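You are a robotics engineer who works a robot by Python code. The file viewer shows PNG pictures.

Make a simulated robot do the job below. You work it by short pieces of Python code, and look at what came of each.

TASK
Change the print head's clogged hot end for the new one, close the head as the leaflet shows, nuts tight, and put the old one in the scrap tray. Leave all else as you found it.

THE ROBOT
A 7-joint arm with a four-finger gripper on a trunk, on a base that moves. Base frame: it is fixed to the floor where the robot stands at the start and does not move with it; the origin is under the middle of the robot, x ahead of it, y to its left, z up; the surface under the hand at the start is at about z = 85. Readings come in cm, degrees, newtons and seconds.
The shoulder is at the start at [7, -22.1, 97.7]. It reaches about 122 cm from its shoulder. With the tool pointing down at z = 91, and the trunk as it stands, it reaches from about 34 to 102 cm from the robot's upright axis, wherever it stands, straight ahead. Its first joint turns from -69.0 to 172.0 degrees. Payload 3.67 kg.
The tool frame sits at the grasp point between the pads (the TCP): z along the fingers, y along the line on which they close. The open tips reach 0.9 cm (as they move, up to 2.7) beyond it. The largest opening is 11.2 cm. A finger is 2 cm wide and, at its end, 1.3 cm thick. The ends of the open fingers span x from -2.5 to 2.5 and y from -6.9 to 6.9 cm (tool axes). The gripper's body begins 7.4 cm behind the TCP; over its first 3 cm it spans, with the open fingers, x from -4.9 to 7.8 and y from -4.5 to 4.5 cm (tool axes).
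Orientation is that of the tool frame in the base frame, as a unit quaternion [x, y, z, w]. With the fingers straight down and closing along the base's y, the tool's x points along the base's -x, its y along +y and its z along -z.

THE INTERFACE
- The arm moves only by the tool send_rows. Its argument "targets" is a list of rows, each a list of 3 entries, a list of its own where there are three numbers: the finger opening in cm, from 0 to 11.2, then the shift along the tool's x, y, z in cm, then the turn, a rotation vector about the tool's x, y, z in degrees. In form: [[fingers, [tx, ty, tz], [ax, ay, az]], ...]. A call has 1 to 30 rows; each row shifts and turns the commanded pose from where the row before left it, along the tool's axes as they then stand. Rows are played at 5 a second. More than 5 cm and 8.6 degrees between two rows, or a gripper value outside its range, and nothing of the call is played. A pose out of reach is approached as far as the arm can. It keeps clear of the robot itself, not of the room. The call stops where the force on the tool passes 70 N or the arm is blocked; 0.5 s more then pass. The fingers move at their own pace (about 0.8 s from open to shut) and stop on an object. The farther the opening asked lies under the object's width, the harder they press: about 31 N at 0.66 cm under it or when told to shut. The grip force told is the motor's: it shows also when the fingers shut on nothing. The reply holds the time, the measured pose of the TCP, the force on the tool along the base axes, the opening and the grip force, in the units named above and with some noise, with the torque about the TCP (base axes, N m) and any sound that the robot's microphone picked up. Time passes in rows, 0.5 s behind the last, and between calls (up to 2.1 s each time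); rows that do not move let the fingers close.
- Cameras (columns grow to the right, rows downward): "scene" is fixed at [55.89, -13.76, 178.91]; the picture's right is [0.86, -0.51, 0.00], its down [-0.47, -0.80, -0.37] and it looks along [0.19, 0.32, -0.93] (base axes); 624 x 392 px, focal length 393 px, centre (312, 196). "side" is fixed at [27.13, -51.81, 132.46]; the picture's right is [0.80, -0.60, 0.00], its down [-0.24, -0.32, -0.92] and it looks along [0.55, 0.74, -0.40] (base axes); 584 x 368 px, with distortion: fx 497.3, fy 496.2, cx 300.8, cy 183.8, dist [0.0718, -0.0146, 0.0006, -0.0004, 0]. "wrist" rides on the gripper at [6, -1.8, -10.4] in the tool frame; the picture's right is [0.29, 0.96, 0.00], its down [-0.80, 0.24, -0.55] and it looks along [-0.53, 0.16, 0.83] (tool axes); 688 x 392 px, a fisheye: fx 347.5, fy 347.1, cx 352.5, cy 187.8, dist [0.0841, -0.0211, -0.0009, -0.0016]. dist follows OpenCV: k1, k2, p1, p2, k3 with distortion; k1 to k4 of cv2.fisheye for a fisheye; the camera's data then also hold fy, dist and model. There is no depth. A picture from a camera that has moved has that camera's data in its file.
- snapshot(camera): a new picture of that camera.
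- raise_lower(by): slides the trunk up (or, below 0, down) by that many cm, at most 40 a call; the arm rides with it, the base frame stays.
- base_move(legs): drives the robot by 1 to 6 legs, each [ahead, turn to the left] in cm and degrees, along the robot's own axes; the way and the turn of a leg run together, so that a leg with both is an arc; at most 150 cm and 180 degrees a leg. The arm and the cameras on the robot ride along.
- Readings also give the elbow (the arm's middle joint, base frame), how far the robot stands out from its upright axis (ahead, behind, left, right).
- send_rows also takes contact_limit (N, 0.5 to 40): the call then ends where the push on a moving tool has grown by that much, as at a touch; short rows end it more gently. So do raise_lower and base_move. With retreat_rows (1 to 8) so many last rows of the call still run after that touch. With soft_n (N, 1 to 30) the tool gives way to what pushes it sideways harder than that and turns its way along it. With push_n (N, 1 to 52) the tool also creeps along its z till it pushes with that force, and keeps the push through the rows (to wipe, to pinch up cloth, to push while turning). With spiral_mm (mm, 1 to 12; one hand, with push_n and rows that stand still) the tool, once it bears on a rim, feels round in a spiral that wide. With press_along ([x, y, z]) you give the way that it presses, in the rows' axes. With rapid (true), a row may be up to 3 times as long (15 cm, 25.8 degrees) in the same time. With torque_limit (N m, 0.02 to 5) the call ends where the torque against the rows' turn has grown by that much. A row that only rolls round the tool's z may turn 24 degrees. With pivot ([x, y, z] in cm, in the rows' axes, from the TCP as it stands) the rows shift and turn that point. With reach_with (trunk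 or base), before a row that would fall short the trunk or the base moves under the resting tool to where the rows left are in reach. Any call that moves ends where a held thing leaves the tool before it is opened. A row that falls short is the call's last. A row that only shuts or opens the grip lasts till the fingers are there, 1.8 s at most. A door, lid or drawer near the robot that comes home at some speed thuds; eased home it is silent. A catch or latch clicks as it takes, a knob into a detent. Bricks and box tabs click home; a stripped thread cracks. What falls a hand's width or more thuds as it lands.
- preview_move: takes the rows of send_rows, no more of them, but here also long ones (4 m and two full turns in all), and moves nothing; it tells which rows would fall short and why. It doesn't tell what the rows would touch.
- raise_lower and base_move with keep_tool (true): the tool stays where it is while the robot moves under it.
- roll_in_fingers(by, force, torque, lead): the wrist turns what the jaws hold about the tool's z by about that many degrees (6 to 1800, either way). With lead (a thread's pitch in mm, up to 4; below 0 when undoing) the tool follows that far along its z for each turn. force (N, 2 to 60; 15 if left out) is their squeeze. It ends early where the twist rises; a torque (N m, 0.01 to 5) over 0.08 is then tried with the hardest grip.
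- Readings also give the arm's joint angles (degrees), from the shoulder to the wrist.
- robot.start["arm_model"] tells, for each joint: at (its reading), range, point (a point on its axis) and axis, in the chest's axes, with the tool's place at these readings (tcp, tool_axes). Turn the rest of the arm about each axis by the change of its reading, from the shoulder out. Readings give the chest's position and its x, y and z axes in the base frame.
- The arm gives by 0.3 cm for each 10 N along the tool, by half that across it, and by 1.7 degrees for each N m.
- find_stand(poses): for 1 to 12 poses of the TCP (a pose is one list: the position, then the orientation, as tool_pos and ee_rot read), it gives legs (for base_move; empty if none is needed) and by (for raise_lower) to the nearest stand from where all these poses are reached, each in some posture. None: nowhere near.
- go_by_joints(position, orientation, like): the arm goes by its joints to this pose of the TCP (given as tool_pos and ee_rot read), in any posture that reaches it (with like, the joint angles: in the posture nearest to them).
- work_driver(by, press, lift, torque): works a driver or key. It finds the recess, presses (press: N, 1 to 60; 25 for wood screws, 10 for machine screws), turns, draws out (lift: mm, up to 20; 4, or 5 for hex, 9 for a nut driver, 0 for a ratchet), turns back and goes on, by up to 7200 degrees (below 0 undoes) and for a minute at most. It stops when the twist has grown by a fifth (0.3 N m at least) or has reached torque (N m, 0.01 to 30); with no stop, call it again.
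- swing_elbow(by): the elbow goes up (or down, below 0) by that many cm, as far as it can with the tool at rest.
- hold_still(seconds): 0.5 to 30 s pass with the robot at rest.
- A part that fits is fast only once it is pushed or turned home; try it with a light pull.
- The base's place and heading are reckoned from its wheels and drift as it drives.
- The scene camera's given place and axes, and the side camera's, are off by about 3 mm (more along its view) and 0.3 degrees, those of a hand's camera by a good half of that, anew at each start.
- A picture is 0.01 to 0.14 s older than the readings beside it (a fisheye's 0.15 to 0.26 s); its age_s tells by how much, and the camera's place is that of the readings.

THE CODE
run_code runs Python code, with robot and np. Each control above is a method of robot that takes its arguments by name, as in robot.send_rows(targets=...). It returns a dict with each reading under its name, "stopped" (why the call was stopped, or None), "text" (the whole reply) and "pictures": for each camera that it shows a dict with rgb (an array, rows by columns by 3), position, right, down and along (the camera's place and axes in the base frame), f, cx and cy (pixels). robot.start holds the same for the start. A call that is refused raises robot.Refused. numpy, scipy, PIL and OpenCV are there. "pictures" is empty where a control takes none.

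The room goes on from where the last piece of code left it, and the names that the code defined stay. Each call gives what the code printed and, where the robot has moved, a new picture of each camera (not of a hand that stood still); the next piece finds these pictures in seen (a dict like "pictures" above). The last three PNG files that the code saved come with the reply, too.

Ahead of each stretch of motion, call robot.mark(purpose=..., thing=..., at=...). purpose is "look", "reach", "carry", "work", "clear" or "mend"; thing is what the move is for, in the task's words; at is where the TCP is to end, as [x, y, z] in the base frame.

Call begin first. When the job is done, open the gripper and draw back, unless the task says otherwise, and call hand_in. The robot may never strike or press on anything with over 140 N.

Request:
begin()

```text
The code runs in /workdir/runs/start0.
time_s: 0.0
tool_pos: [51.8, 14.46, 106.69]
ee_rot: [0.001, 1.0, -0.001, 0.0]
ft_force: [0.0, 0.0, 0.5]
ft_torque: [0.02, -0.01, -0.01]
grip_width: 11.2
finger_force: 0.1
joint angles: [168.7, -4.1, 41.8, 106.6, -5.1, -62.4, 44.1]
elbow: [19.91, -15.57, 147.79]
trunk travel left (down, up): [-42.5, 41.5]
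robot x, y, heading: [0.02, 0.07, -0.2]
stands out: [58.4, 28.0, 30.0, 30.0]
chest position: [-0.06, 0.05, 97.74]
chest axes: [[1.0, 0.0, -0.0001], [0.0, 1.0, 0.0001], [0.0001, -0.0001, 1.0]]
at 0 s; pictures: scene, wrist, side
```

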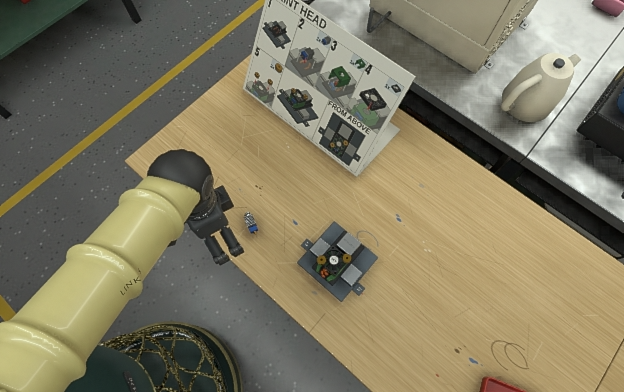

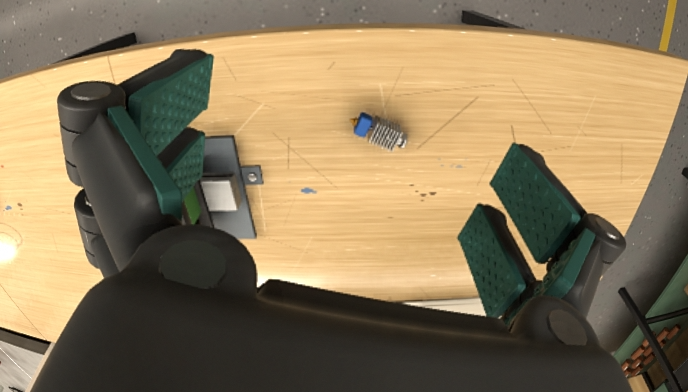

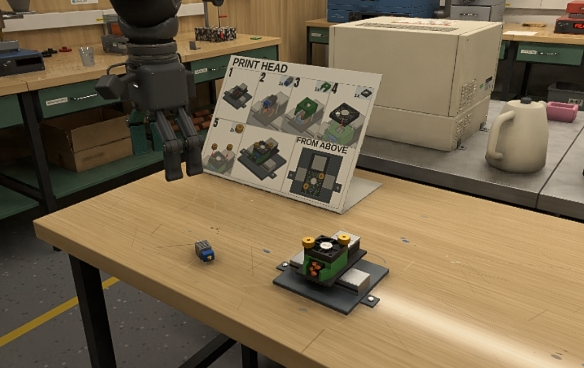

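```python
import cv2
from PIL import Image
print(robot.start.keys())
print(robot.start['arm_model'])
P=robot.start['pictures']
for k in P: print(k,{a:b for a,b in P[k].items() if a!='rgb'})
def crop(img,x0,y0,x1,y1,s,name):
    c=img[y0:y1,x0:x1]
    c=cv2.resize(c,None,fx=s,fy=s,interpolation=cv2.INTER_CUBIC)
    Image.fromarray(c).save(name)
crop(P['side']['rgb'],195,45,395,220,6,'a.png')
crop(P['scene']['rgb'],235,0,425,185,6,'b.png')
crop(P['side']['rgb'],260,215,400,325,8,'c.png')
```

```text
dict_keys(['stopped', 'text', 'time_s', 'tool_pos', 'ee_rot', 'ft_force', 'ft_torque', 'grip_width', 'finger_force', 'joint angles', 'elbow', 'trunk travel left (down, up)', 'robot x, y, heading', 'stands out', 'chest position', 'chest axes', 'pictures', 'arm_model'])
{'at': [168.71, -4.11, 41.79, 106.57, -5.05, -62.35, 44.08], 'range': [[-66.0, 170.0], [-23.0, 147.0], [-147.0, 147.0], [2.0, 144.0], [-164.0, 164.0], [-115.0, 115.0], [-172.0, 172.0]], 'point': [[6.99, -13.61, 0.01], [6.99, -22.14, 0.01], [10.03, -21.02, 15.27], [19.78, -15.97, 50.17], [30.99, -5.55, 46.27], [51.75, 14.57, 31.13], [51.75, 14.57, 25.63]], 'axis': [[0.0, -1.0, 0.0001], [0.9807, 0.0, -0.1957], [0.1952, 0.0719, 0.9781], [-0.664, 0.7436, 0.0779], [0.6361, 0.6166, -0.4638], [0.6961, -0.718, 0.0002], [0.0003, 0.0001, -1.0]], 'slides': [False, False, False, False, False, False, False], 'tcp': [51.76, 14.57, 8.98], 'tool_axes': [[-1.0, -0.0005, -0.0003], [-0.0005, 1.0, 0.0001], [0.0003, 0.0001, -1.0]]}
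scene {'position': array([ 55.89, -13.76, 178.91]), 'right': array([ 0.861 , -0.5086,  0.    ]), 'down': array([-0.4719, -0.7987, -0.3733]), 'along': array([ 0.1899,  0.3214, -0.9277]), 'f': 393.0, 'cx': 312.0, 'cy': 196.0, 'age_s': 0.079}
wrist {'position': array([ 45.7 ,  12.62, 117.02]), 'right': array([-2.877e-01,  9.578e-01,  2.000e-04]), 'down': array([0.7979, 0.2396, 0.5531]), 'along': array([ 0.5297,  0.1593, -0.8331]), 'f': 347.5, 'cx': 352.5, 'cy': 187.8, 'fy': 347.1, 'dist': array([ 0.0841, -0.0211, -0.0009, -0.0016]), 'model': 'fisheye', 'age_s': 0.231}
side {'position': array([ 27.13, -51.81, 132.46]), 'right': array([ 0.8036, -0.5952,  0.    ]), 'down': array([-0.2387, -0.3222, -0.9161]), 'along': array([ 0.5452,  0.7362, -0.401 ]), 'f': 497.3, 'cx': 300.8, 'cy': 183.8, 'fy': 496.2, 'dist': array([ 0.0718, -0.0146,  0.0006, -0.0004,  0.    ]), 'model': 'radial', 'age_s': 0.081}
at 0 s; pictures: a.png, b.png, c.png
```

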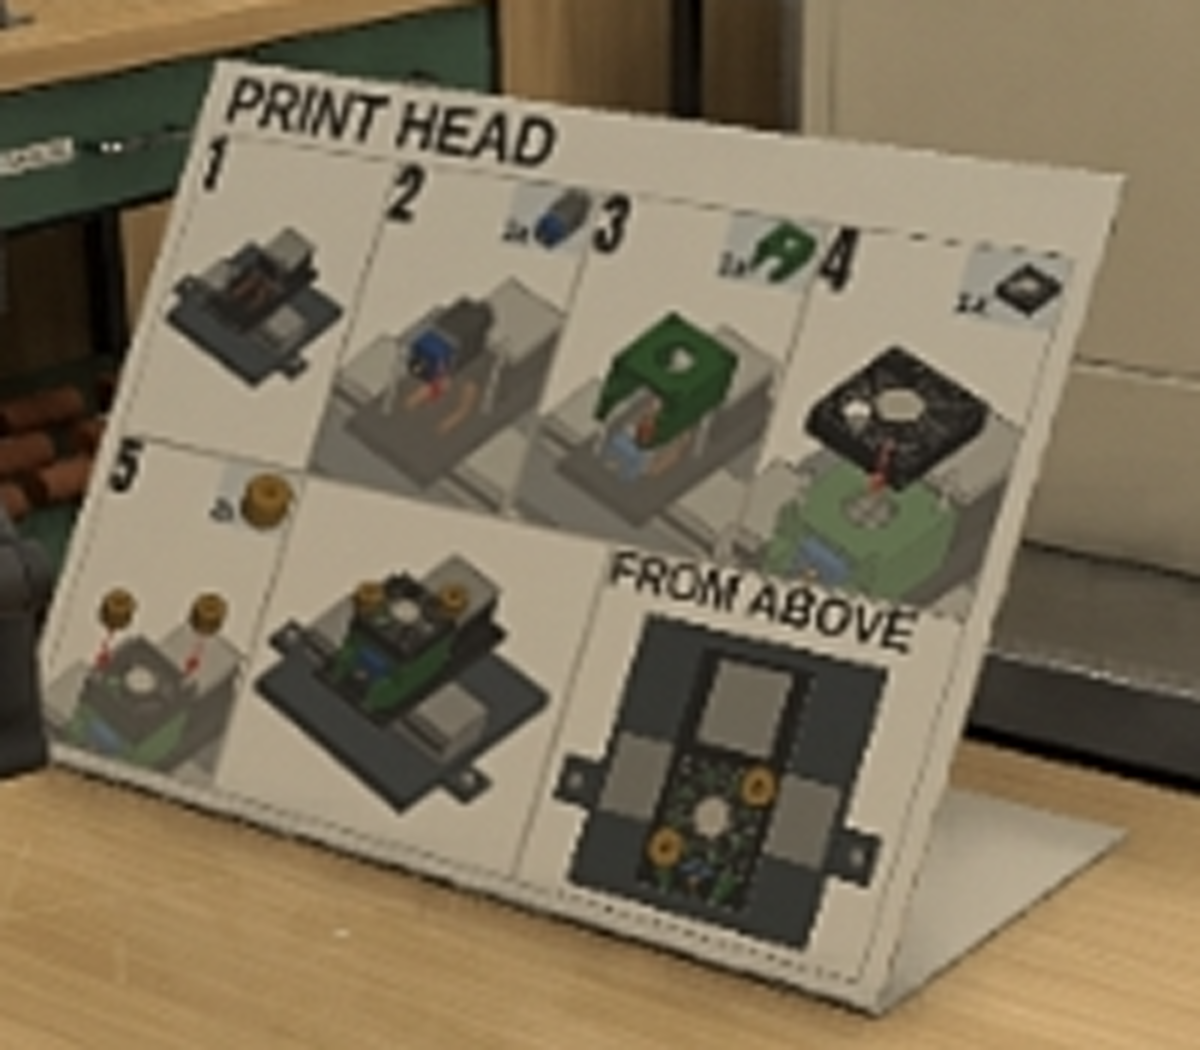

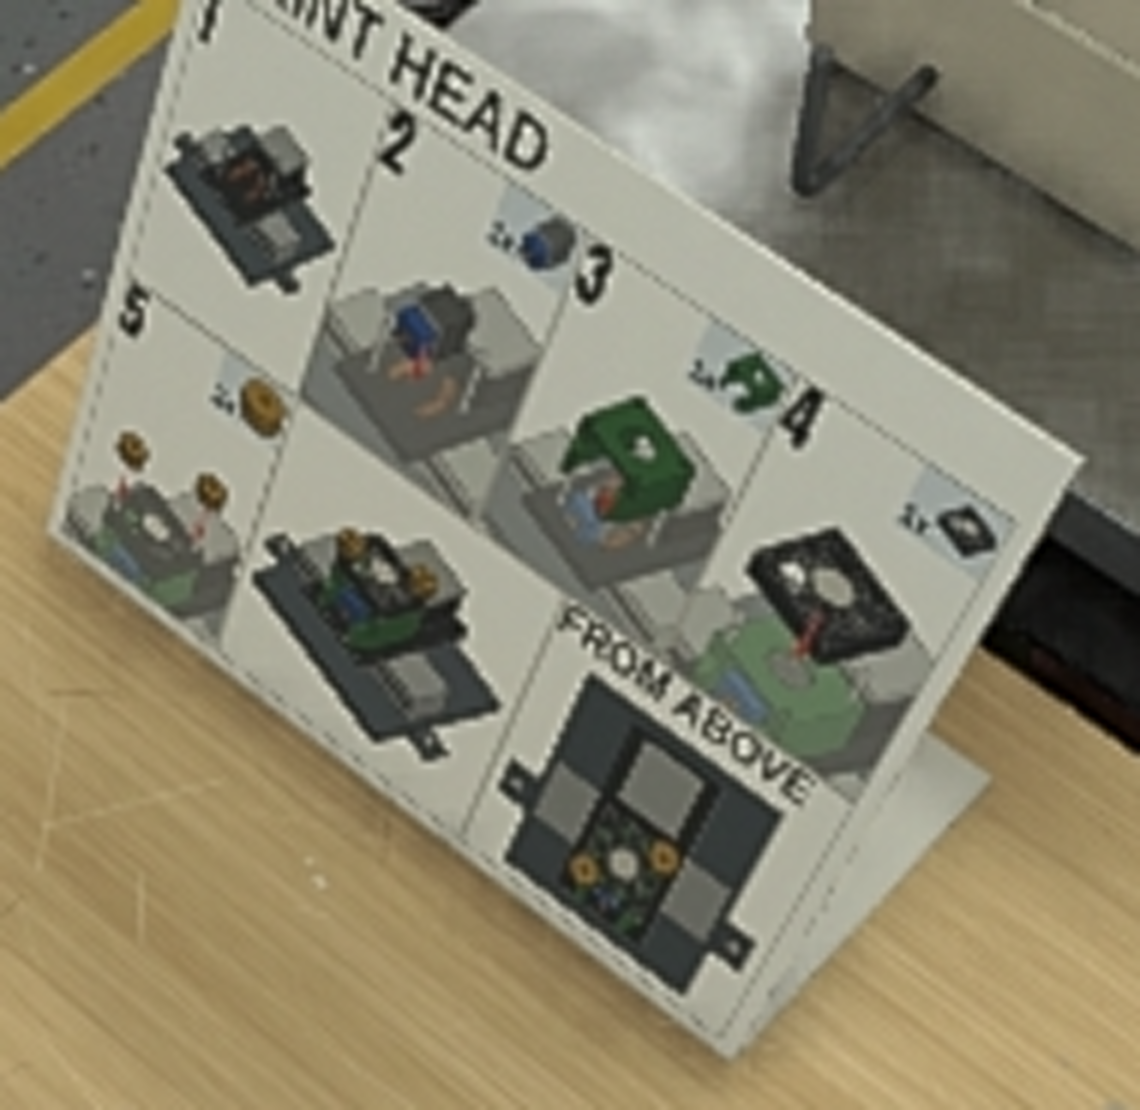

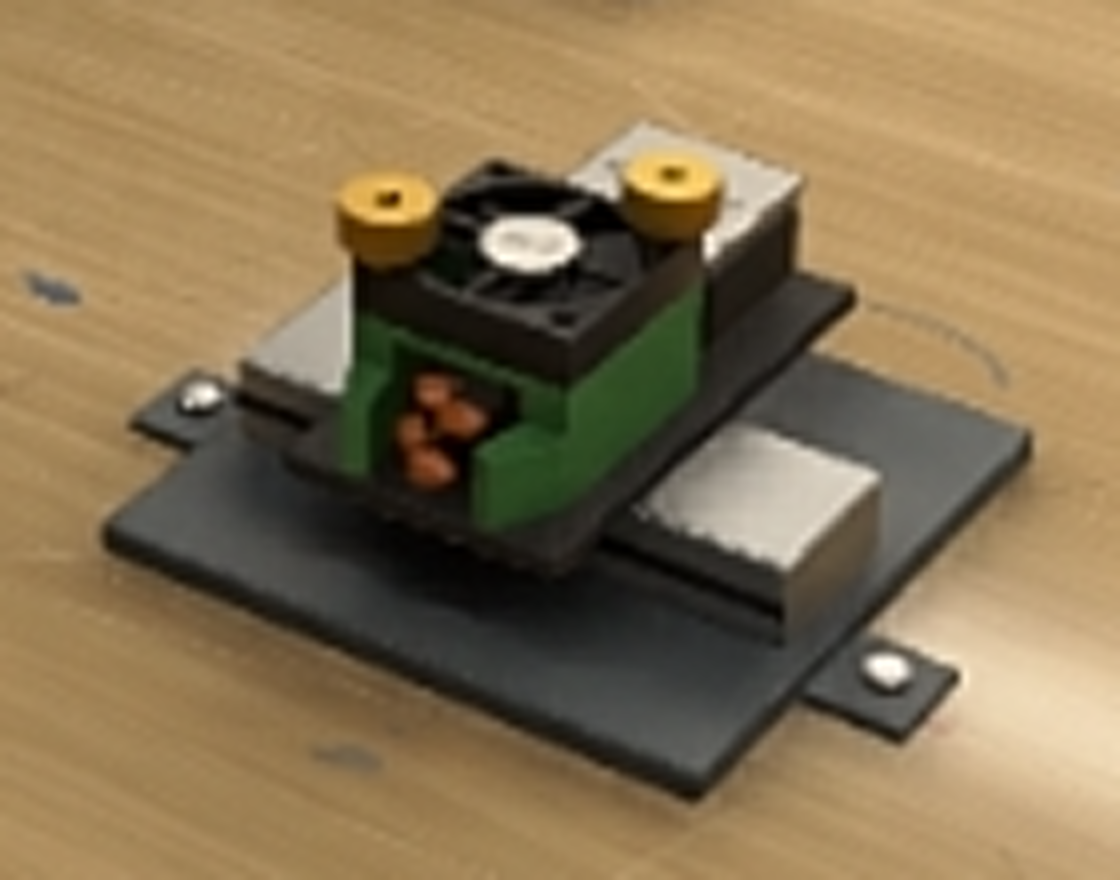

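```python
from scipy.spatial.transform import Rotation as Rot
def avg(cam,n=8):
    ims=[]
    for i in range(n):
        r=robot.snapshot(camera=cam)
        p=r['pictures'][cam]
        ims.append(p['rgb'].astype(float))
    p=dict(p); p['rgb']=np.clip(np.mean(ims,0),0,255).astype(np.uint8)
    return p
S0=avg('scene');D0=avg('side');W0=avg('wrist')
def Kof(p): return np.array([[p['f'],0,p['cx']],[0,p.get('fy',p['f']),p['cy']],[0,0,1.]])
def Rof(p): return np.array([p['right'],p['down'],p['along']]).T
def ray(p,u,v):
    K=Kof(p);pt=np.array([[[u,v]]],float)
    if p.get('model')=='fisheye': n=cv2.fisheye.undistortPoints(pt,K,np.array(p['dist'],float))[0,0]
    elif 'dist' in p: n=cv2.undistortPoints(pt,K,np.array(p['dist'],float))[0,0]
    else: n=np.array([(u-p['cx'])/p['f'],(v-p['cy'])/p['f']])
    d=Rof(p)@np.array([n[0],n[1],1.]);return d/np.linalg.norm(d)
def proj(p,X):
    X=np.atleast_2d(np.array(X,float));c=(X-p['position'])@Rof(p);K=Kof(p)
    if p.get('model')=='fisheye':
        r=np.hypot(c[:,0],c[:,1]);th=np.arctan2(r,c[:,2]);k=p['dist']
        td=th*(1+k[0]*th**2+k[1]*th**4+k[2]*th**6+k[3]*th**8)
        s=td/np.maximum(r,1e-9)
        return np.c_[K[0,0]*s*c[:,0]+K[0,2],K[1,1]*s*c[:,1]+K[1,2]]
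    d=np.array(p['dist'],float) if 'dist' in p else np.zeros(5)
    return cv2.projectPoints(c.reshape(-1,1,3),np.zeros(3),np.zeros(3),K,d)[0].reshape(-1,2)
def onz(p,u,v,z):
    d=ray(p,u,v);return p['position']+d*(z-p['position'][2])/d[2]
def tri(obs):
    A=np.zeros((3,3));b=np.zeros(3)
    for p,u,v in obs:
        d=ray(p,u,v);M=np.eye(3)-np.outer(d,d);A+=M;b+=M@p['position']
    X=np.linalg.solve(A,b)
    return X,[np.round(proj(p,X)[0]-[u,v],2) for p,u,v in obs]
def crop(img,x0,y0,x1,y1,s,name,grid=0,pts=None,gamma=1):
    c=img[y0:y1,x0:x1]
    if gamma!=1: c=(255*(c/255.)**gamma).astype(np.uint8)
    c=cv2.resize(c,None,fx=s,fy=s,interpolation=cv2.INTER_CUBIC).copy()
    if grid:
        for x in range((x0//grid+1)*grid,x1,grid):
            X=int((x-x0+.5)*s);cv2.line(c,(X,0),(X,12),(255,255,0),1);cv2.putText(c,str(x),(X-12,26),0,.45,(255,255,0),1)
        for y in range((y0//grid+1)*grid,y1,grid):
            Y=int((y-y0+.5)*s);cv2.line(c,(0,Y),(12,Y),(255,255,0),1);cv2.putText(c,str(y),(14,Y+4),0,.45,(255,255,0),1)
    if pts is not None:
        for u,v in pts: cv2.circle(c,(int((u-x0+.5)*s),int((v-y0+.5)*s)),3,(255,0,255),-1)
    if name: Image.fromarray(c).save(name)
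    return c
crop(S0['rgb'],290,212,390,312,10,'a.png',10,gamma=.7)
crop(D0['rgb'],265,220,395,320,9,'b.png',10,gamma=.7)
crop(W0['rgb'],335,95,425,165,12,'c.png',10)
```

```text
at 0 s; pictures: a.png, b.png, c.png
```

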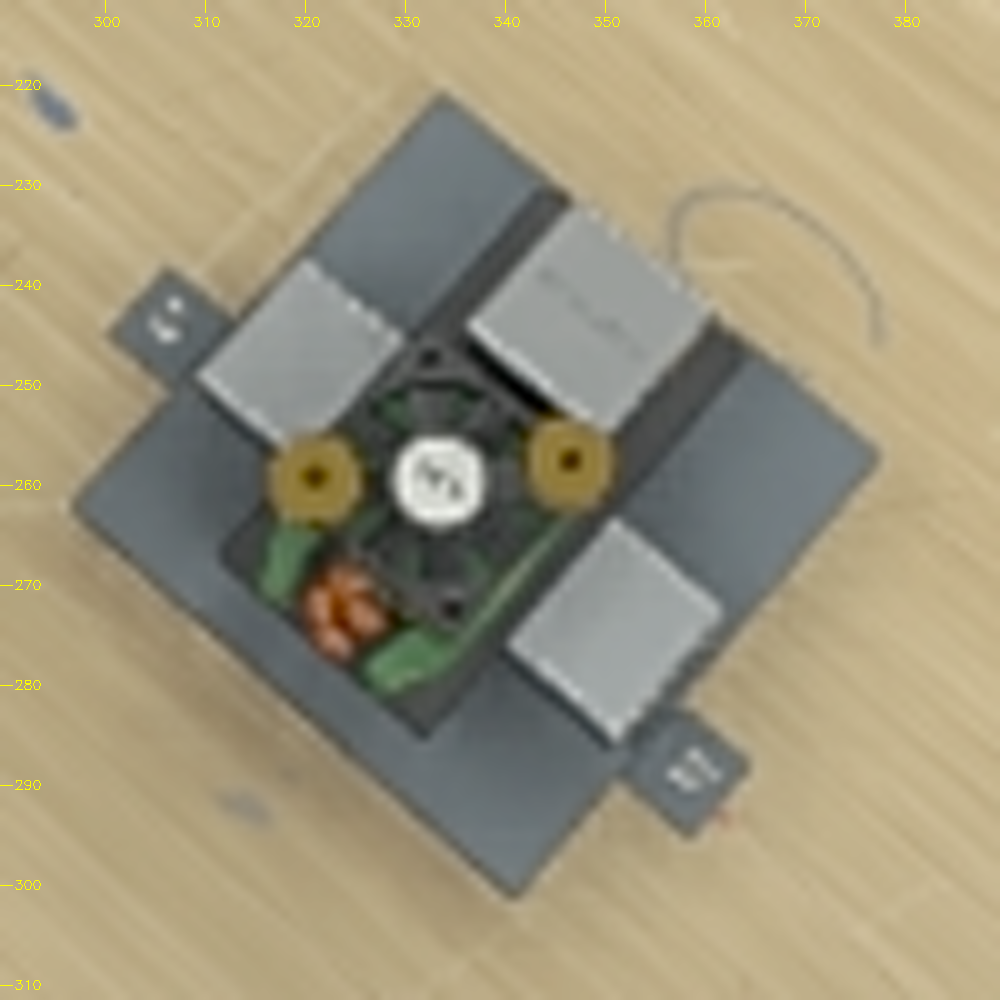

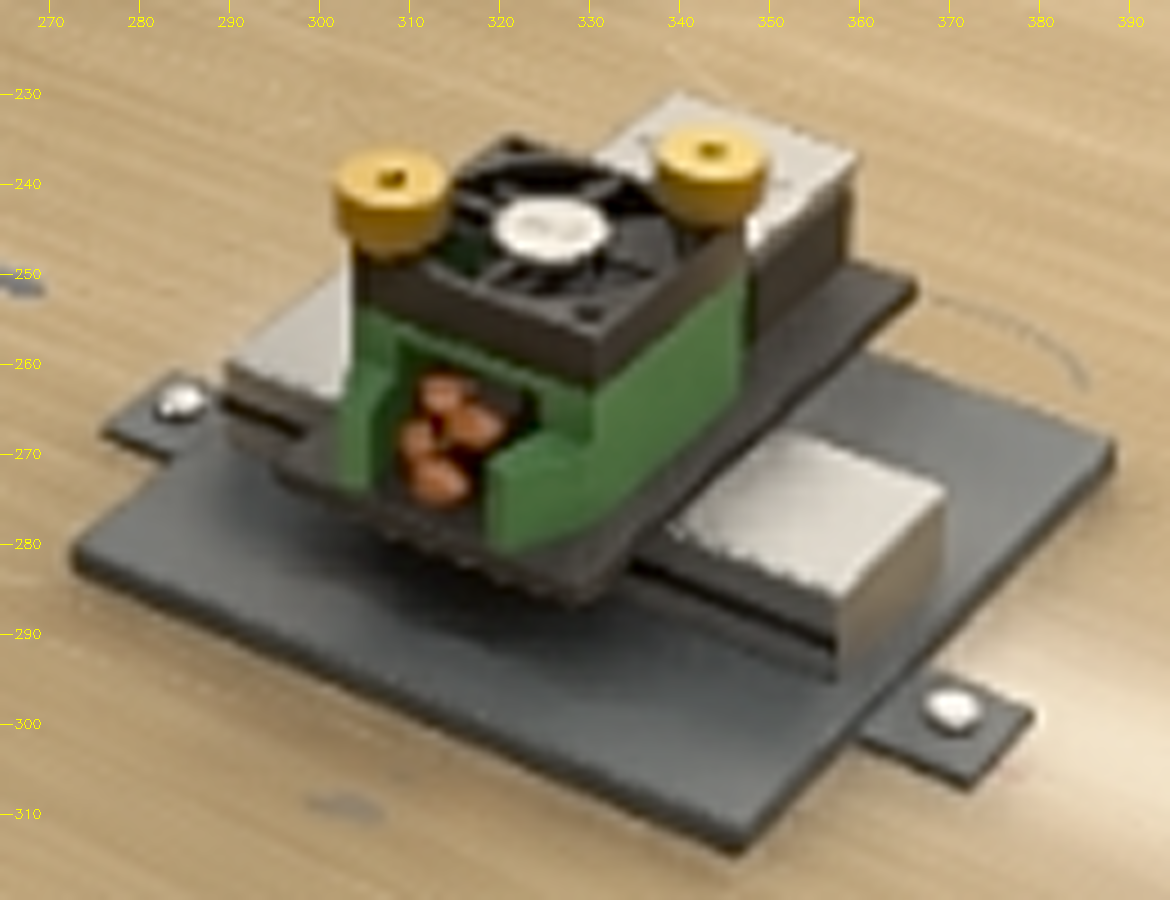

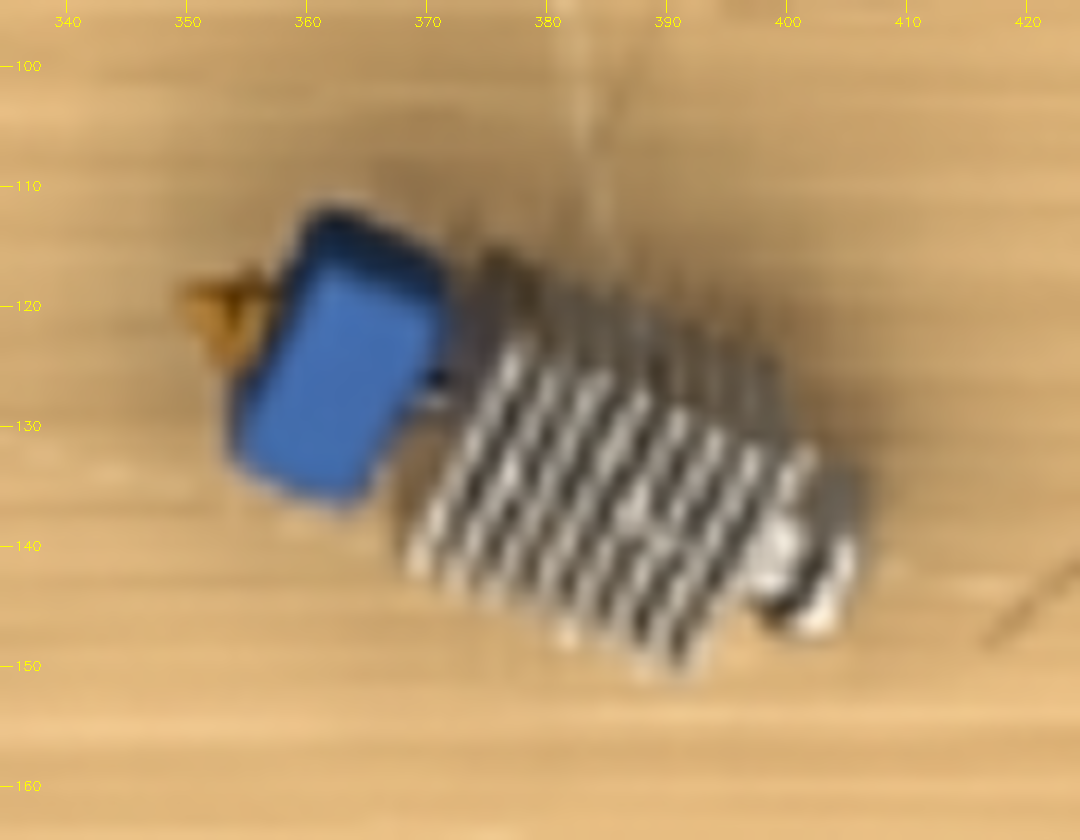

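```python
def cp(x0,y0,s): return lambda X,Y:(x0+X/s-.5,y0+Y/s-.5)
cs=cp(290,212,10);cd=cp(265,220,9)
F={'nutA':((315,477),(392,179)),'nutB':((571,460),(712,150)),'fanc':((439,481),(551,229)),'hfar':((430,357),(516,146)),'hnear':((452,609),(589,313)),
'bl':((70,510),(72,548)),'bn':((514,898),(738,835)),'br':((881,456),(1115,440)),'s1':((170,320),(181,400)),'s2':((693,770),(954,708)),
'rail_n':((615,741),(838,593)),'rail_r':((724,612),(946,490)),'rail_l':((197,375),(224,362)),'mot_far':((580,200),(678,91)),'mot_r':((716,317),(860,155)),'car_n':((425,740),(580,588)),'car_r':((750,347),(917,283))}
T={}
for k,(a,b) in F.items():
    X,e=tri([(S0,*cs(*a)),(D0,*cd(*b))]);T[k]=X;print(k,X.round(2),e)
for a,b in [('nutA','nutB'),('hfar','hnear'),('bl','bn'),('bn','br'),('s2','s1'),('car_n','car_r')]:
    d=T[b]-T[a];print(a,b,np.linalg.norm(d[:2]).round(2),np.degrees(np.arctan2(d[1],d[0])).round(1))
crop(S0['rgb'],230,200,275,245,16,'a.png',10)
crop(D0['rgb'],185,230,225,270,18,'b.png',10)
crop(S0['rgb'],400,300,624,392,5,'c.png',10)
print(onz(S0,500,385,86),onz(S0,482,378,87))
```

```text
nutA [67.7   1.68 93.67] [array([1.58, 0.19]), array([-2.27, -0.03])]
nutB [72.74 -0.88 93.7 ] [array([1.6 , 0.25]), array([-2.29,  0.02])]
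fanc [70.22  0.41 92.39] [array([1.61, 0.22]), array([-2.33, -0.01])]
hfar [71.49  2.93 92.46] [array([1.46, 0.19]), array([-2.06, -0.01])]
hnear [68.95 -2.16 92.43] [array([1.6 , 0.23]), array([-2.37, -0.01])]
bl [63.34  5.4  85.86] [array([1.58, 0.13]), array([-2.36, -0.06])]
bn [67.68 -7.67 85.76] [array([1.67, 0.29]), array([-2.7 , -0.02])]
br [80.69 -3.43 86.02] [array([1.58, 0.31]), array([-2.33,  0.04])]
s1 [67.73  8.24 85.81] [array([1.42, 0.14]), array([-2.06, -0.04])]
s2 [72.81 -7.35 85.81] [array([1.69, 0.33]), array([-2.65, -0.  ])]
rail_n [71.23 -6.05 88.06] [array([1.69, 0.3 ]), array([-2.62,  0.  ])]
rail_r [74.98 -4.81 87.94] [array([1.48, 0.28]), array([-2.24,  0.02])]
rail_l [67.36  6.28 87.78] [array([1.47, 0.15]), array([-2.13, -0.04])]
mot_far [76.72  4.56 91.14] [array([1.6 , 0.23]), array([-2.21,  0.01])]
mot_r [77.85  0.65 91.16] [array([1.35, 0.22]), array([-1.91,  0.03])]
car_n [67.45 -3.85 88.49] [array([1.62, 0.24]), array([-2.5 , -0.02])]
car_r [7.887e+01 7.000e-02 8.834e+01] [array([1.5 , 0.26]), array([-2.15,  0.03])]
nutA nutB 5.65 -26.9
hfar hnear 5.69 -116.6
bl bn 13.76 -71.6
bn br 13.69 18.0
s2 s1 16.39 108.1
car_n car_r 12.08 18.9
[ 87.3431903  -39.43781715  86.        ] [ 84.6013153 -36.1815107  87.       ]
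at 0 s; pictures: a.png, b.png, c.png
```

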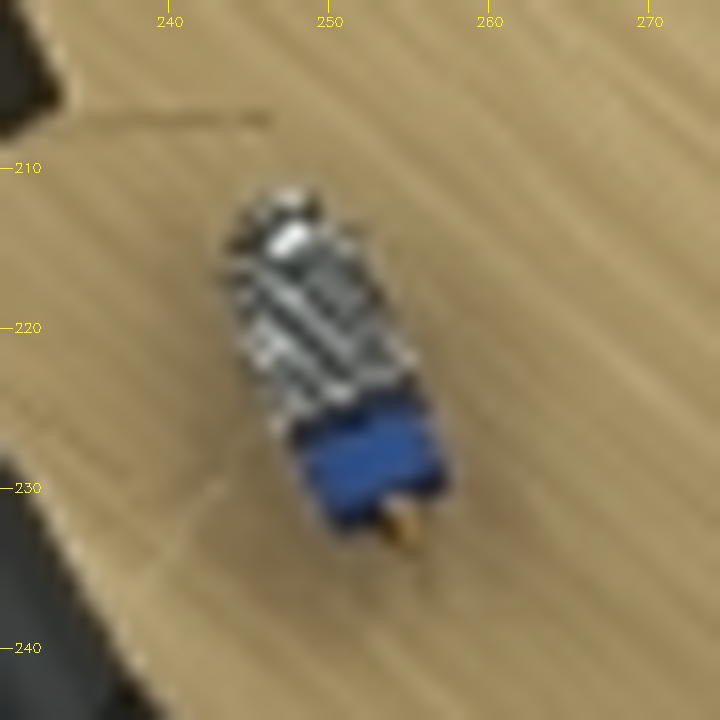

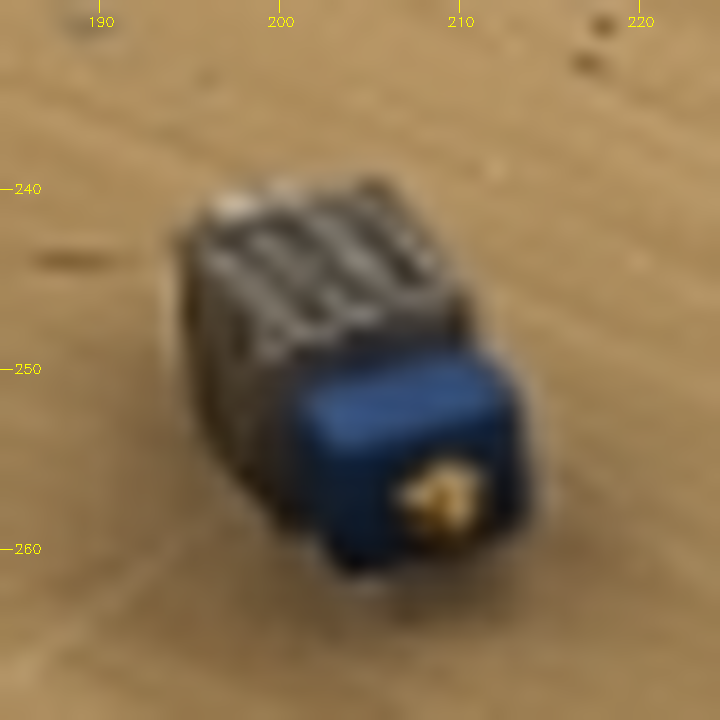

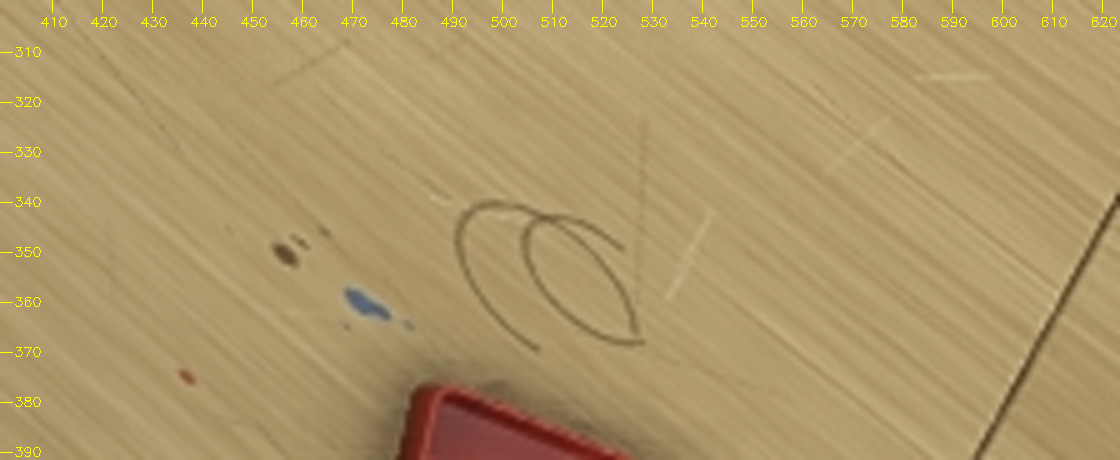

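```python
crop(D0['rgb'],115,40,225,195,7,'a.png',10,gamma=.6)
crop(S0['rgb'],170,170,265,275,10,'b.png',10,gamma=.6)
crop(W0['rgb'],0,0,688,392,2,'c.png',50,gamma=.8)
```

```text
at 0 s; pictures: a.png, b.png, c.png
```

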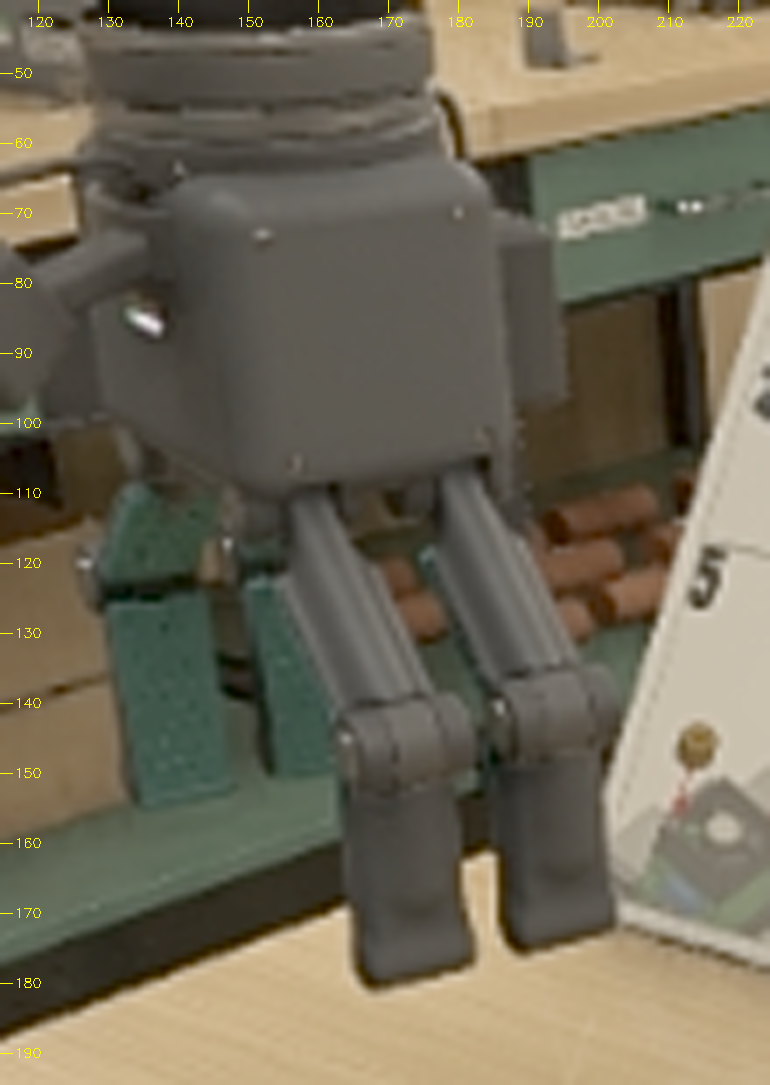

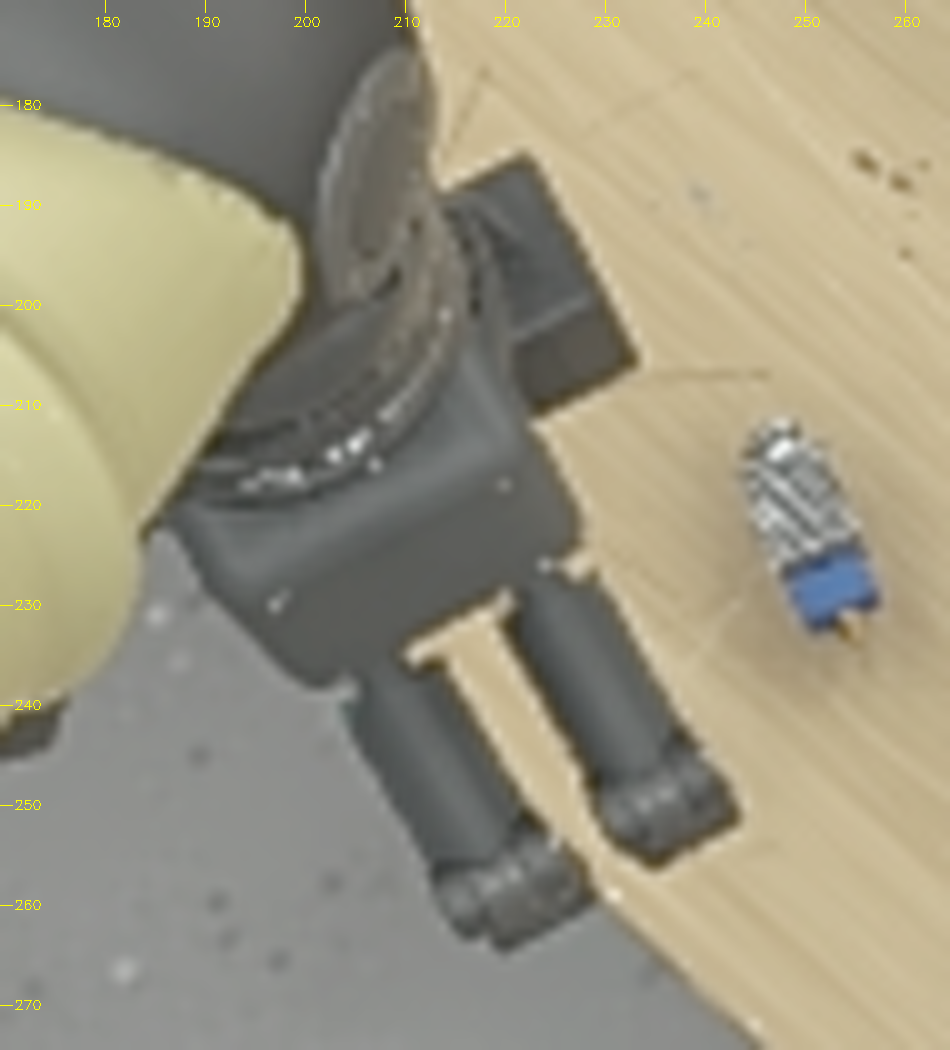

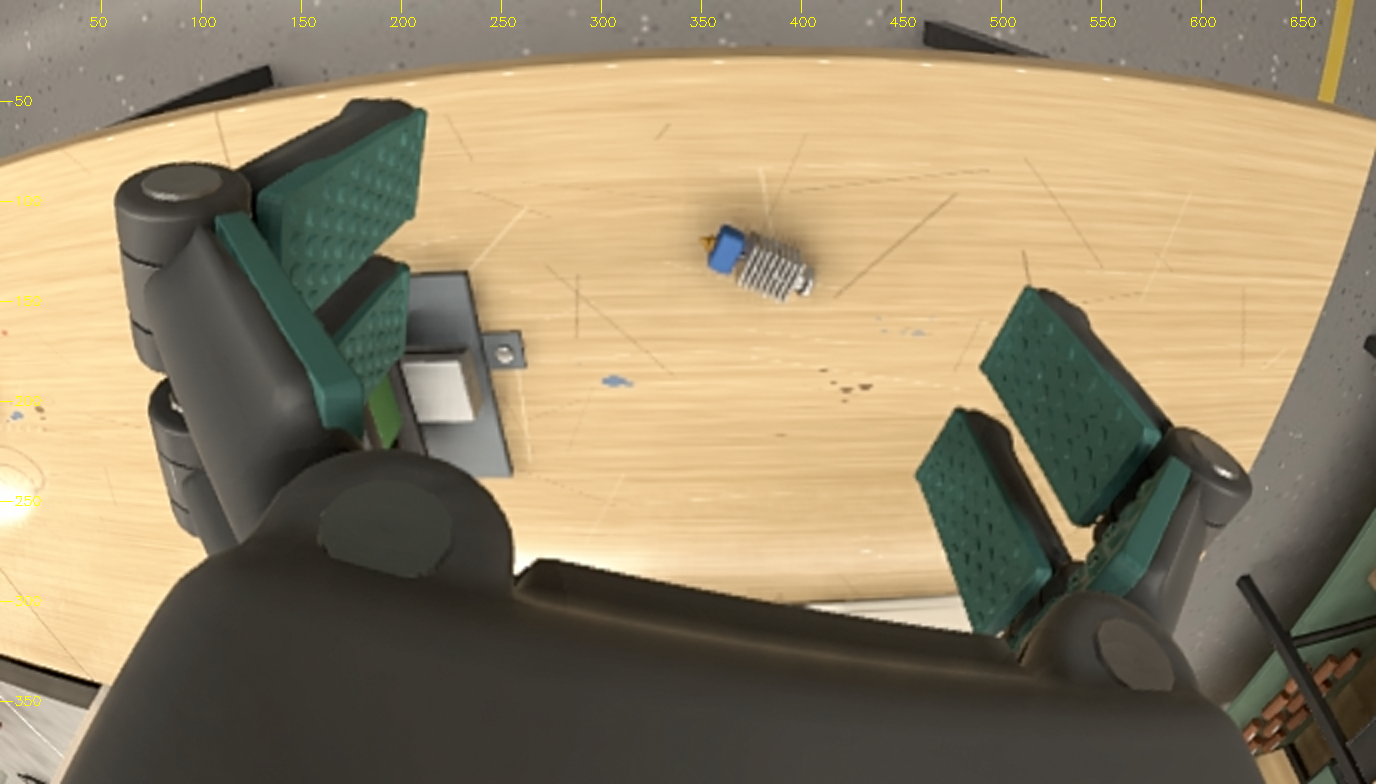

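```python
def pose(r): return np.array(r['tool_pos'],float),Rot.from_quat(r['ee_rot']).as_matrix()
p0,R0=pose(robot.start)
def on_tool_plane(p,u,v,tp,tR,axis,val):
    o=tR.T@(p['position']-tp);d=tR.T@ray(p,u,v)
    return o+d*(val-o[axis])/d[axis]
cw=cp(0,0,2)
for X,y in [((1030,288),5.6),((980,367),5.6),((1162,432),5.6),((1085,525),5.6),((960,409),5.6),((916,474),5.6),((1052,572),5.6),((985,637),5.6),((426,110),-5.6),((414,215),-5.6),((262,200),-5.6),((409,267),-5.6)]:
    print(X,on_tool_plane(W0,*cw(*X),p0,R0,1,y).round(2))
print(R0.T@(W0['position']-p0))
# table features
for nm,w,s,d in [('s1',cw(505,353),cs(170,320),cd(181,400))]:
    print(nm,tri([(W0,*w),(S0,*s)]),tri([(W0,*w),(D0,*d)]))
ch=cp(335,95,12)
print('nozzle',tri([(W0,*ch(175,293)),(S0,*cp(230,200,16)(410,548))]),tri([(W0,*ch(175,293)),(D0,*cp(185,230,18)(452,510))]))
for X in [(515,342),(812,455),(410,570),(700,680)]:
    print(onz(W0,*ch(*X),87.1).round(2))
print(robot.snapshot(camera='wrist')['text'])
```

```text
(1030, 288) [2.66 5.6  0.89]
(980, 367) [0.69 5.6  1.05]
(1162, 432) [ 2.86  5.6  -3.79]
(1085, 525) [ 0.97  5.6  -3.7 ]
(960, 409) [-0.29  5.6   0.9 ]
(916, 474) [-2.29  5.6   1.05]
(1052, 572) [ 0.    5.6  -3.79]
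(985, 637) [-1.94  5.6  -3.62]
(426, 110) [ 2.72 -5.6   0.78]
(414, 215) [ 0.8  -5.6   0.81]
(262, 200) [ 2.97 -5.6  -4.21]
(409, 267) [-0.24 -5.6   0.81]
[  6.09628715  -1.87285257 -10.32628715]
s1 (array([67.21911706,  8.08271102, 86.12427869]), [array([1.95, 2.41]), array([-0.09,  1.37])]) (array([67.52690631,  7.73333069, 85.87650572]), [array([-1.01,  2.73]), array([-1.37,  1.32])])
nozzle (array([57.60397469, 16.12394197, 87.42303774]), [array([2.6 , 3.05]), array([-0.01,  1.53])]) (array([57.78688706, 15.85016264, 86.83153226]), [array([-0.77,  1.56]), array([-0.89,  0.49])])
[57.14 18.48 87.1 ]
[57.36 21.03 87.1 ]
[59.25 18.31 87.1 ]
[59.5  20.86 87.1 ]
taken
at 0 s; pictures: none, as the robot has not moved
```

```python
for i in range(4):
    r=robot.snapshot(camera='wrist');print({k:v for k,v in r.items() if k!='pictures'}, r['pictures']['wrist']['position'],r['pictures']['wrist']['along'])
def Rdown(yaw):
    return Rot.from_euler('z',yaw,degrees=True).as_matrix()@np.diag([-1.,1,-1])
def yaw_of(R): return np.degrees(np.arctan2(-R[1,0],-R[0,0]))
from scipy.spatial.transform import Slerp
def rows_from(p,R,seq):
    rows=[]
    for (q,Q,g) in seq:
        rows.append([float(g),[float(x) for x in R.T@(q-p)],[float(x) for x in Rot.from_matrix(R.T@Q).as_rotvec(degrees=True)]])
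        p,R=q,Q
    return rows
HY=18.2
for pos,yaw in [([67.5,1.5,95],HY),([72.5,-1,95],HY),([58,19,88],85),([82,-42,92],HY),([82,-42,92],-30),([60,-14,88],HY)]:
    print(pos,yaw,robot.preview_move(targets=rows_from(p0,R0,[(np.array(pos,float),Rdown(yaw),3.)]))['text'])
```

```text
{'stopped': None, 'text': 'taken', 'taken': ''} [ 45.7   12.62 117.02] [ 0.5297  0.1593 -0.8331]
{'stopped': None, 'text': 'taken', 'taken': ''} [ 45.7   12.62 117.02] [ 0.5297  0.1593 -0.8331]
{'stopped': None, 'text': 'taken', 'taken': ''} [ 45.7   12.62 117.02] [ 0.5297  0.1593 -0.8331]
{'stopped': None, 'text': 'taken', 'taken': ''} [ 45.7   12.62 117.02] [ 0.5297  0.1593 -0.8331]
[67.5, 1.5, 95] 18.2 every row is in reach
[72.5, -1, 95] 18.2 every row is in reach
[58, 19, 88] 85 every row is in reach
[82, -42, 92] 18.2 every row is in reach
[82, -42, 92] -30 every row is in reach
[60, -14, 88] 18.2 every row is in reach
at 0 s; pictures: scene, wrist, side
```

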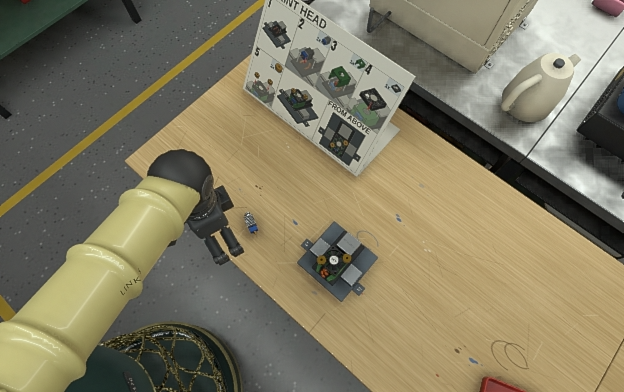

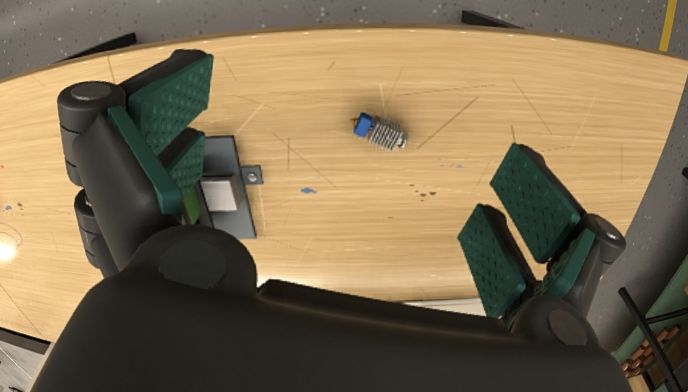

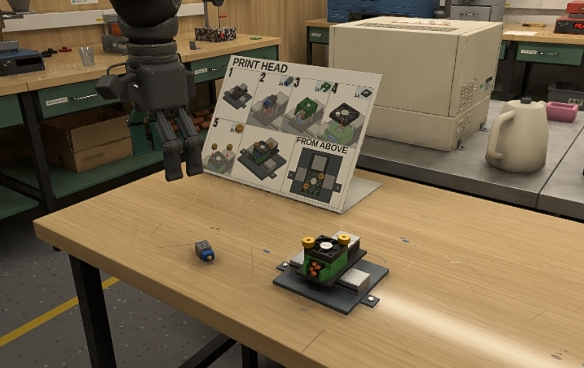

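```python
from scipy.interpolate import PchipInterpolator
class St: pass
st=St(); st.p=np.array([51.76,14.52,106.7]); st.R=Rdown(0); st.g=11.2; st.last=robot.start
LOG=[]
def show(r):
    p,R=pose(r)
    tilt=np.degrees(R[:2,2])
    print('t',r['time_s'],'pos',p,'yaw %.2f'%yaw_of(R),'tilt',tilt.round(2),'F',r['ft_force'],'T',r['ft_torque'],'w',r['grip_width'],'ff',r['finger_force'],'stop',r['stopped'],'| cmd',st.p.round(2),'J',r['joint angles'])
    known=('time_s','tool_pos','ee_rot','ft_force','ft_torque','grip_width','finger_force','joint angles','elbow','trunk travel','robot x','stands out','chest')
    ex=[l for l in r['text'].split('\n') if not l.startswith(known)]
    if ex: print('   ',ex)
def plan(wps,R1=None,g=None,step=3.0,rot=(0,1),gr=(0,1),rad=3.0,ang=7.5,nmin=1):
    pts=[st.p.copy()]+[np.array(w,float) for w in wps]
    R1=st.R if R1 is None else R1; g=st.g if g is None else g
    dense=[pts[0]]
    for i in range(1,len(pts)-1):
        a,b,c=pts[i-1],pts[i],pts[i+1]
        la,lc=np.linalg.norm(b-a),np.linalg.norm(c-b)
        rr=rad[i-1] if hasattr(rad,'__len__') else rad
        ra,rc=min(rr,la*(.5 if i>1 else 1)),min(rr,lc*(.5 if i<len(pts)-2 else 1))
        A=b+(a-b)/la*ra;C=b+(c-b)/lc*rc
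        for t in np.linspace(0,1,12): dense.append((1-t)**2*A+2*t*(1-t)*b+t*t*C)
    dense.append(pts[-1]);dense=np.array(dense)
    s=np.r_[0,np.cumsum(np.linalg.norm(np.diff(dense,axis=0),axis=1))];L=s[-1]
    rv=Rot.from_matrix(st.R.T@R1).as_rotvec()
    def prof(t):
        a=.25;v=1/(1-a)
        return np.where(t<a,v*t*t/(2*a),np.where(t>1-a,1-v*(1-t)**2/(2*a),v*(t-a/2)))
    for n in range(nmin,200):
        f=prof(np.arange(n+1)/n)
        fr=np.clip((f-rot[0])/(rot[1]-rot[0]),0,1)
        if np.diff(f).max()*L<=step and np.diff(fr).max()*np.degrees(np.linalg.norm(rv))<=ang: break
    fg=np.clip((f-gr[0])/(gr[1]-gr[0]),0,1)
    seq=[]
    for i in range(1,n+1):
        q=np.array([np.interp(f[i]*L,s,dense[:,k]) for k in range(3)]) if L>1e-9 else pts[-1]
        seq.append((q,st.R@Rot.from_rotvec(rv*fr[i]).as_matrix(),st.g+(g-st.g)*fg[i]))
    return seq
def run(seq,quiet=False,**kw):
    for i in range(0,len(seq),30):
        s=seq[i:i+30]
        r=robot.send_rows(targets=rows_from(st.p,st.R,s),**kw)
        st.p,st.R,st.g=s[-1][0].copy(),s[-1][1].copy(),s[-1][2]; st.last=r; LOG.append(r)
        if r['stopped']:
            st.p,_=pose(r); break
    if not quiet: show(r)
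    return r
def go(wps,R1=None,g=None,still=0,kw={},**k):
    seq=plan(wps,R1,g,**k); seq+=[seq[-1]]*still
    return run(seq,**kw)
robot.mark(purpose='reach',thing='near thumb nut',at=[67.5,1.4,95.2])
r=go([[67.5,1.4,101.0]],Rdown(HY),5.0)
W1=avg('wrist',4);r1=r
crop(W1['rgb'],0,0,688,392,2,'a.png',50,gamma=.8)
```

```text
t 2.8 pos [ 67.68   1.51 100.88] yaw 18.06 tilt [-0.23 -0.04] F [-0.2, -0.4, -0.2] T [0.03, -0.02, 0.0] w 5.02 ff 0.0 stop None | cmd [ 67.5   1.4 101. ] J [150.5, 9.6, 38.4, 100.0, -27.7, -64.1, 26.6]
    ["joints allow a turn about the tool's z of: [120.0, -230.0]"]
at 3 s; pictures: scene, wrist, side, a.png
```

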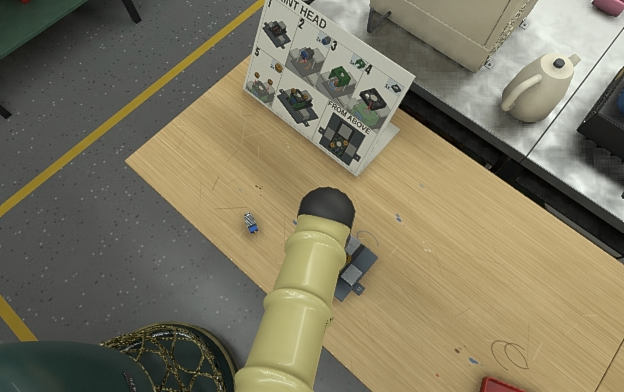

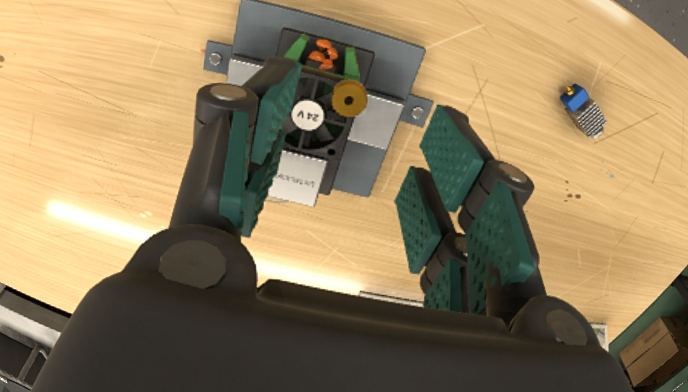

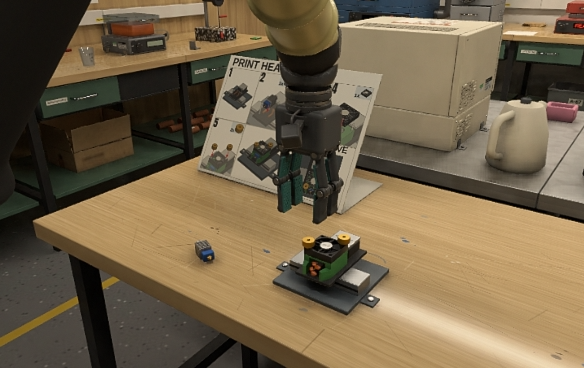

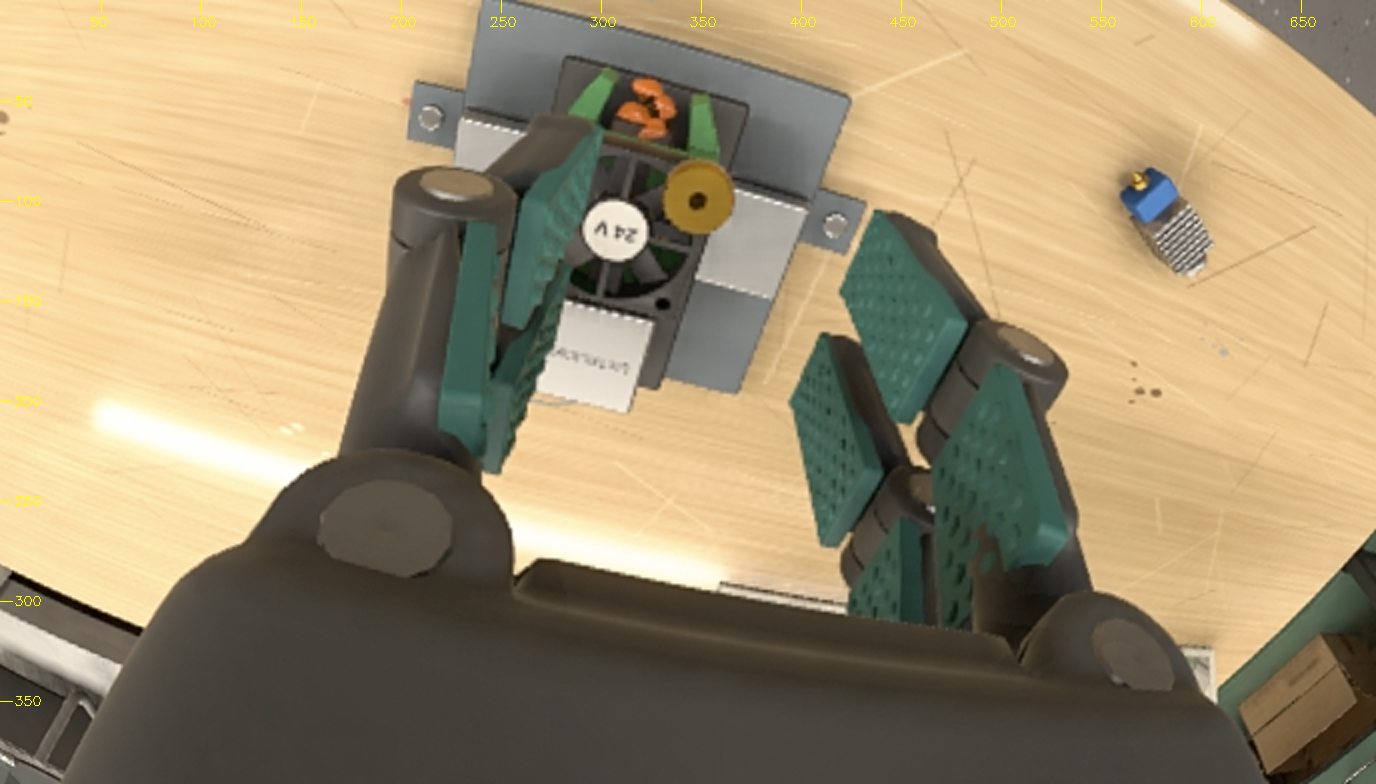

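```python
D1=avg('side',6)
crop(W1['rgb'],195,0,445,215,5,'a.png',10,gamma=.8)
crop(W1['rgb'],385,70,625,290,5,'b.png',10,gamma=.8)
crop(D1['rgb'],265,140,355,260,10,'c.png',10,gamma=.7)
print(W1['position'],W1['along'],pose(r1)[1].T@(W1['position']-pose(r1)[0]))
print(r1['text'])
```

```text
[ 62.65  -2.21 111.37] [ 0.4524  0.3157 -0.8341] [  5.97675578  -1.97095075 -10.46771912]
time_s: 2.8
tool_pos: [67.68, 1.51, 100.88]
ee_rot: [-0.157, 0.988, 0.0, -0.002]
ft_force: [-0.2, -0.4, -0.2]
ft_torque: [0.03, -0.02, 0.0]
grip_width: 5.02
finger_force: 0.0
joint angles: [150.5, 9.6, 38.4, 100.0, -27.7, -64.1, 26.6]
elbow: [34.93, -28.77, 141.24]
joints allow a turn about the tool's z of: [120.0, -230.0]
trunk travel left (down, up): [-42.5, 41.5]
robot x, y, heading: [0.02, 0.07, -0.2]
stands out: [74.4, 28.0, 30.0, 36.9]
chest position: [-0.04, 0.02, 97.75]
chest axes: [[1.0, 0.0, -0.0003], [0.0, 1.0, 0.0004], [0.0003, -0.0004, 1.0]]
at 3 s; pictures: a.png, b.png, c.png
```

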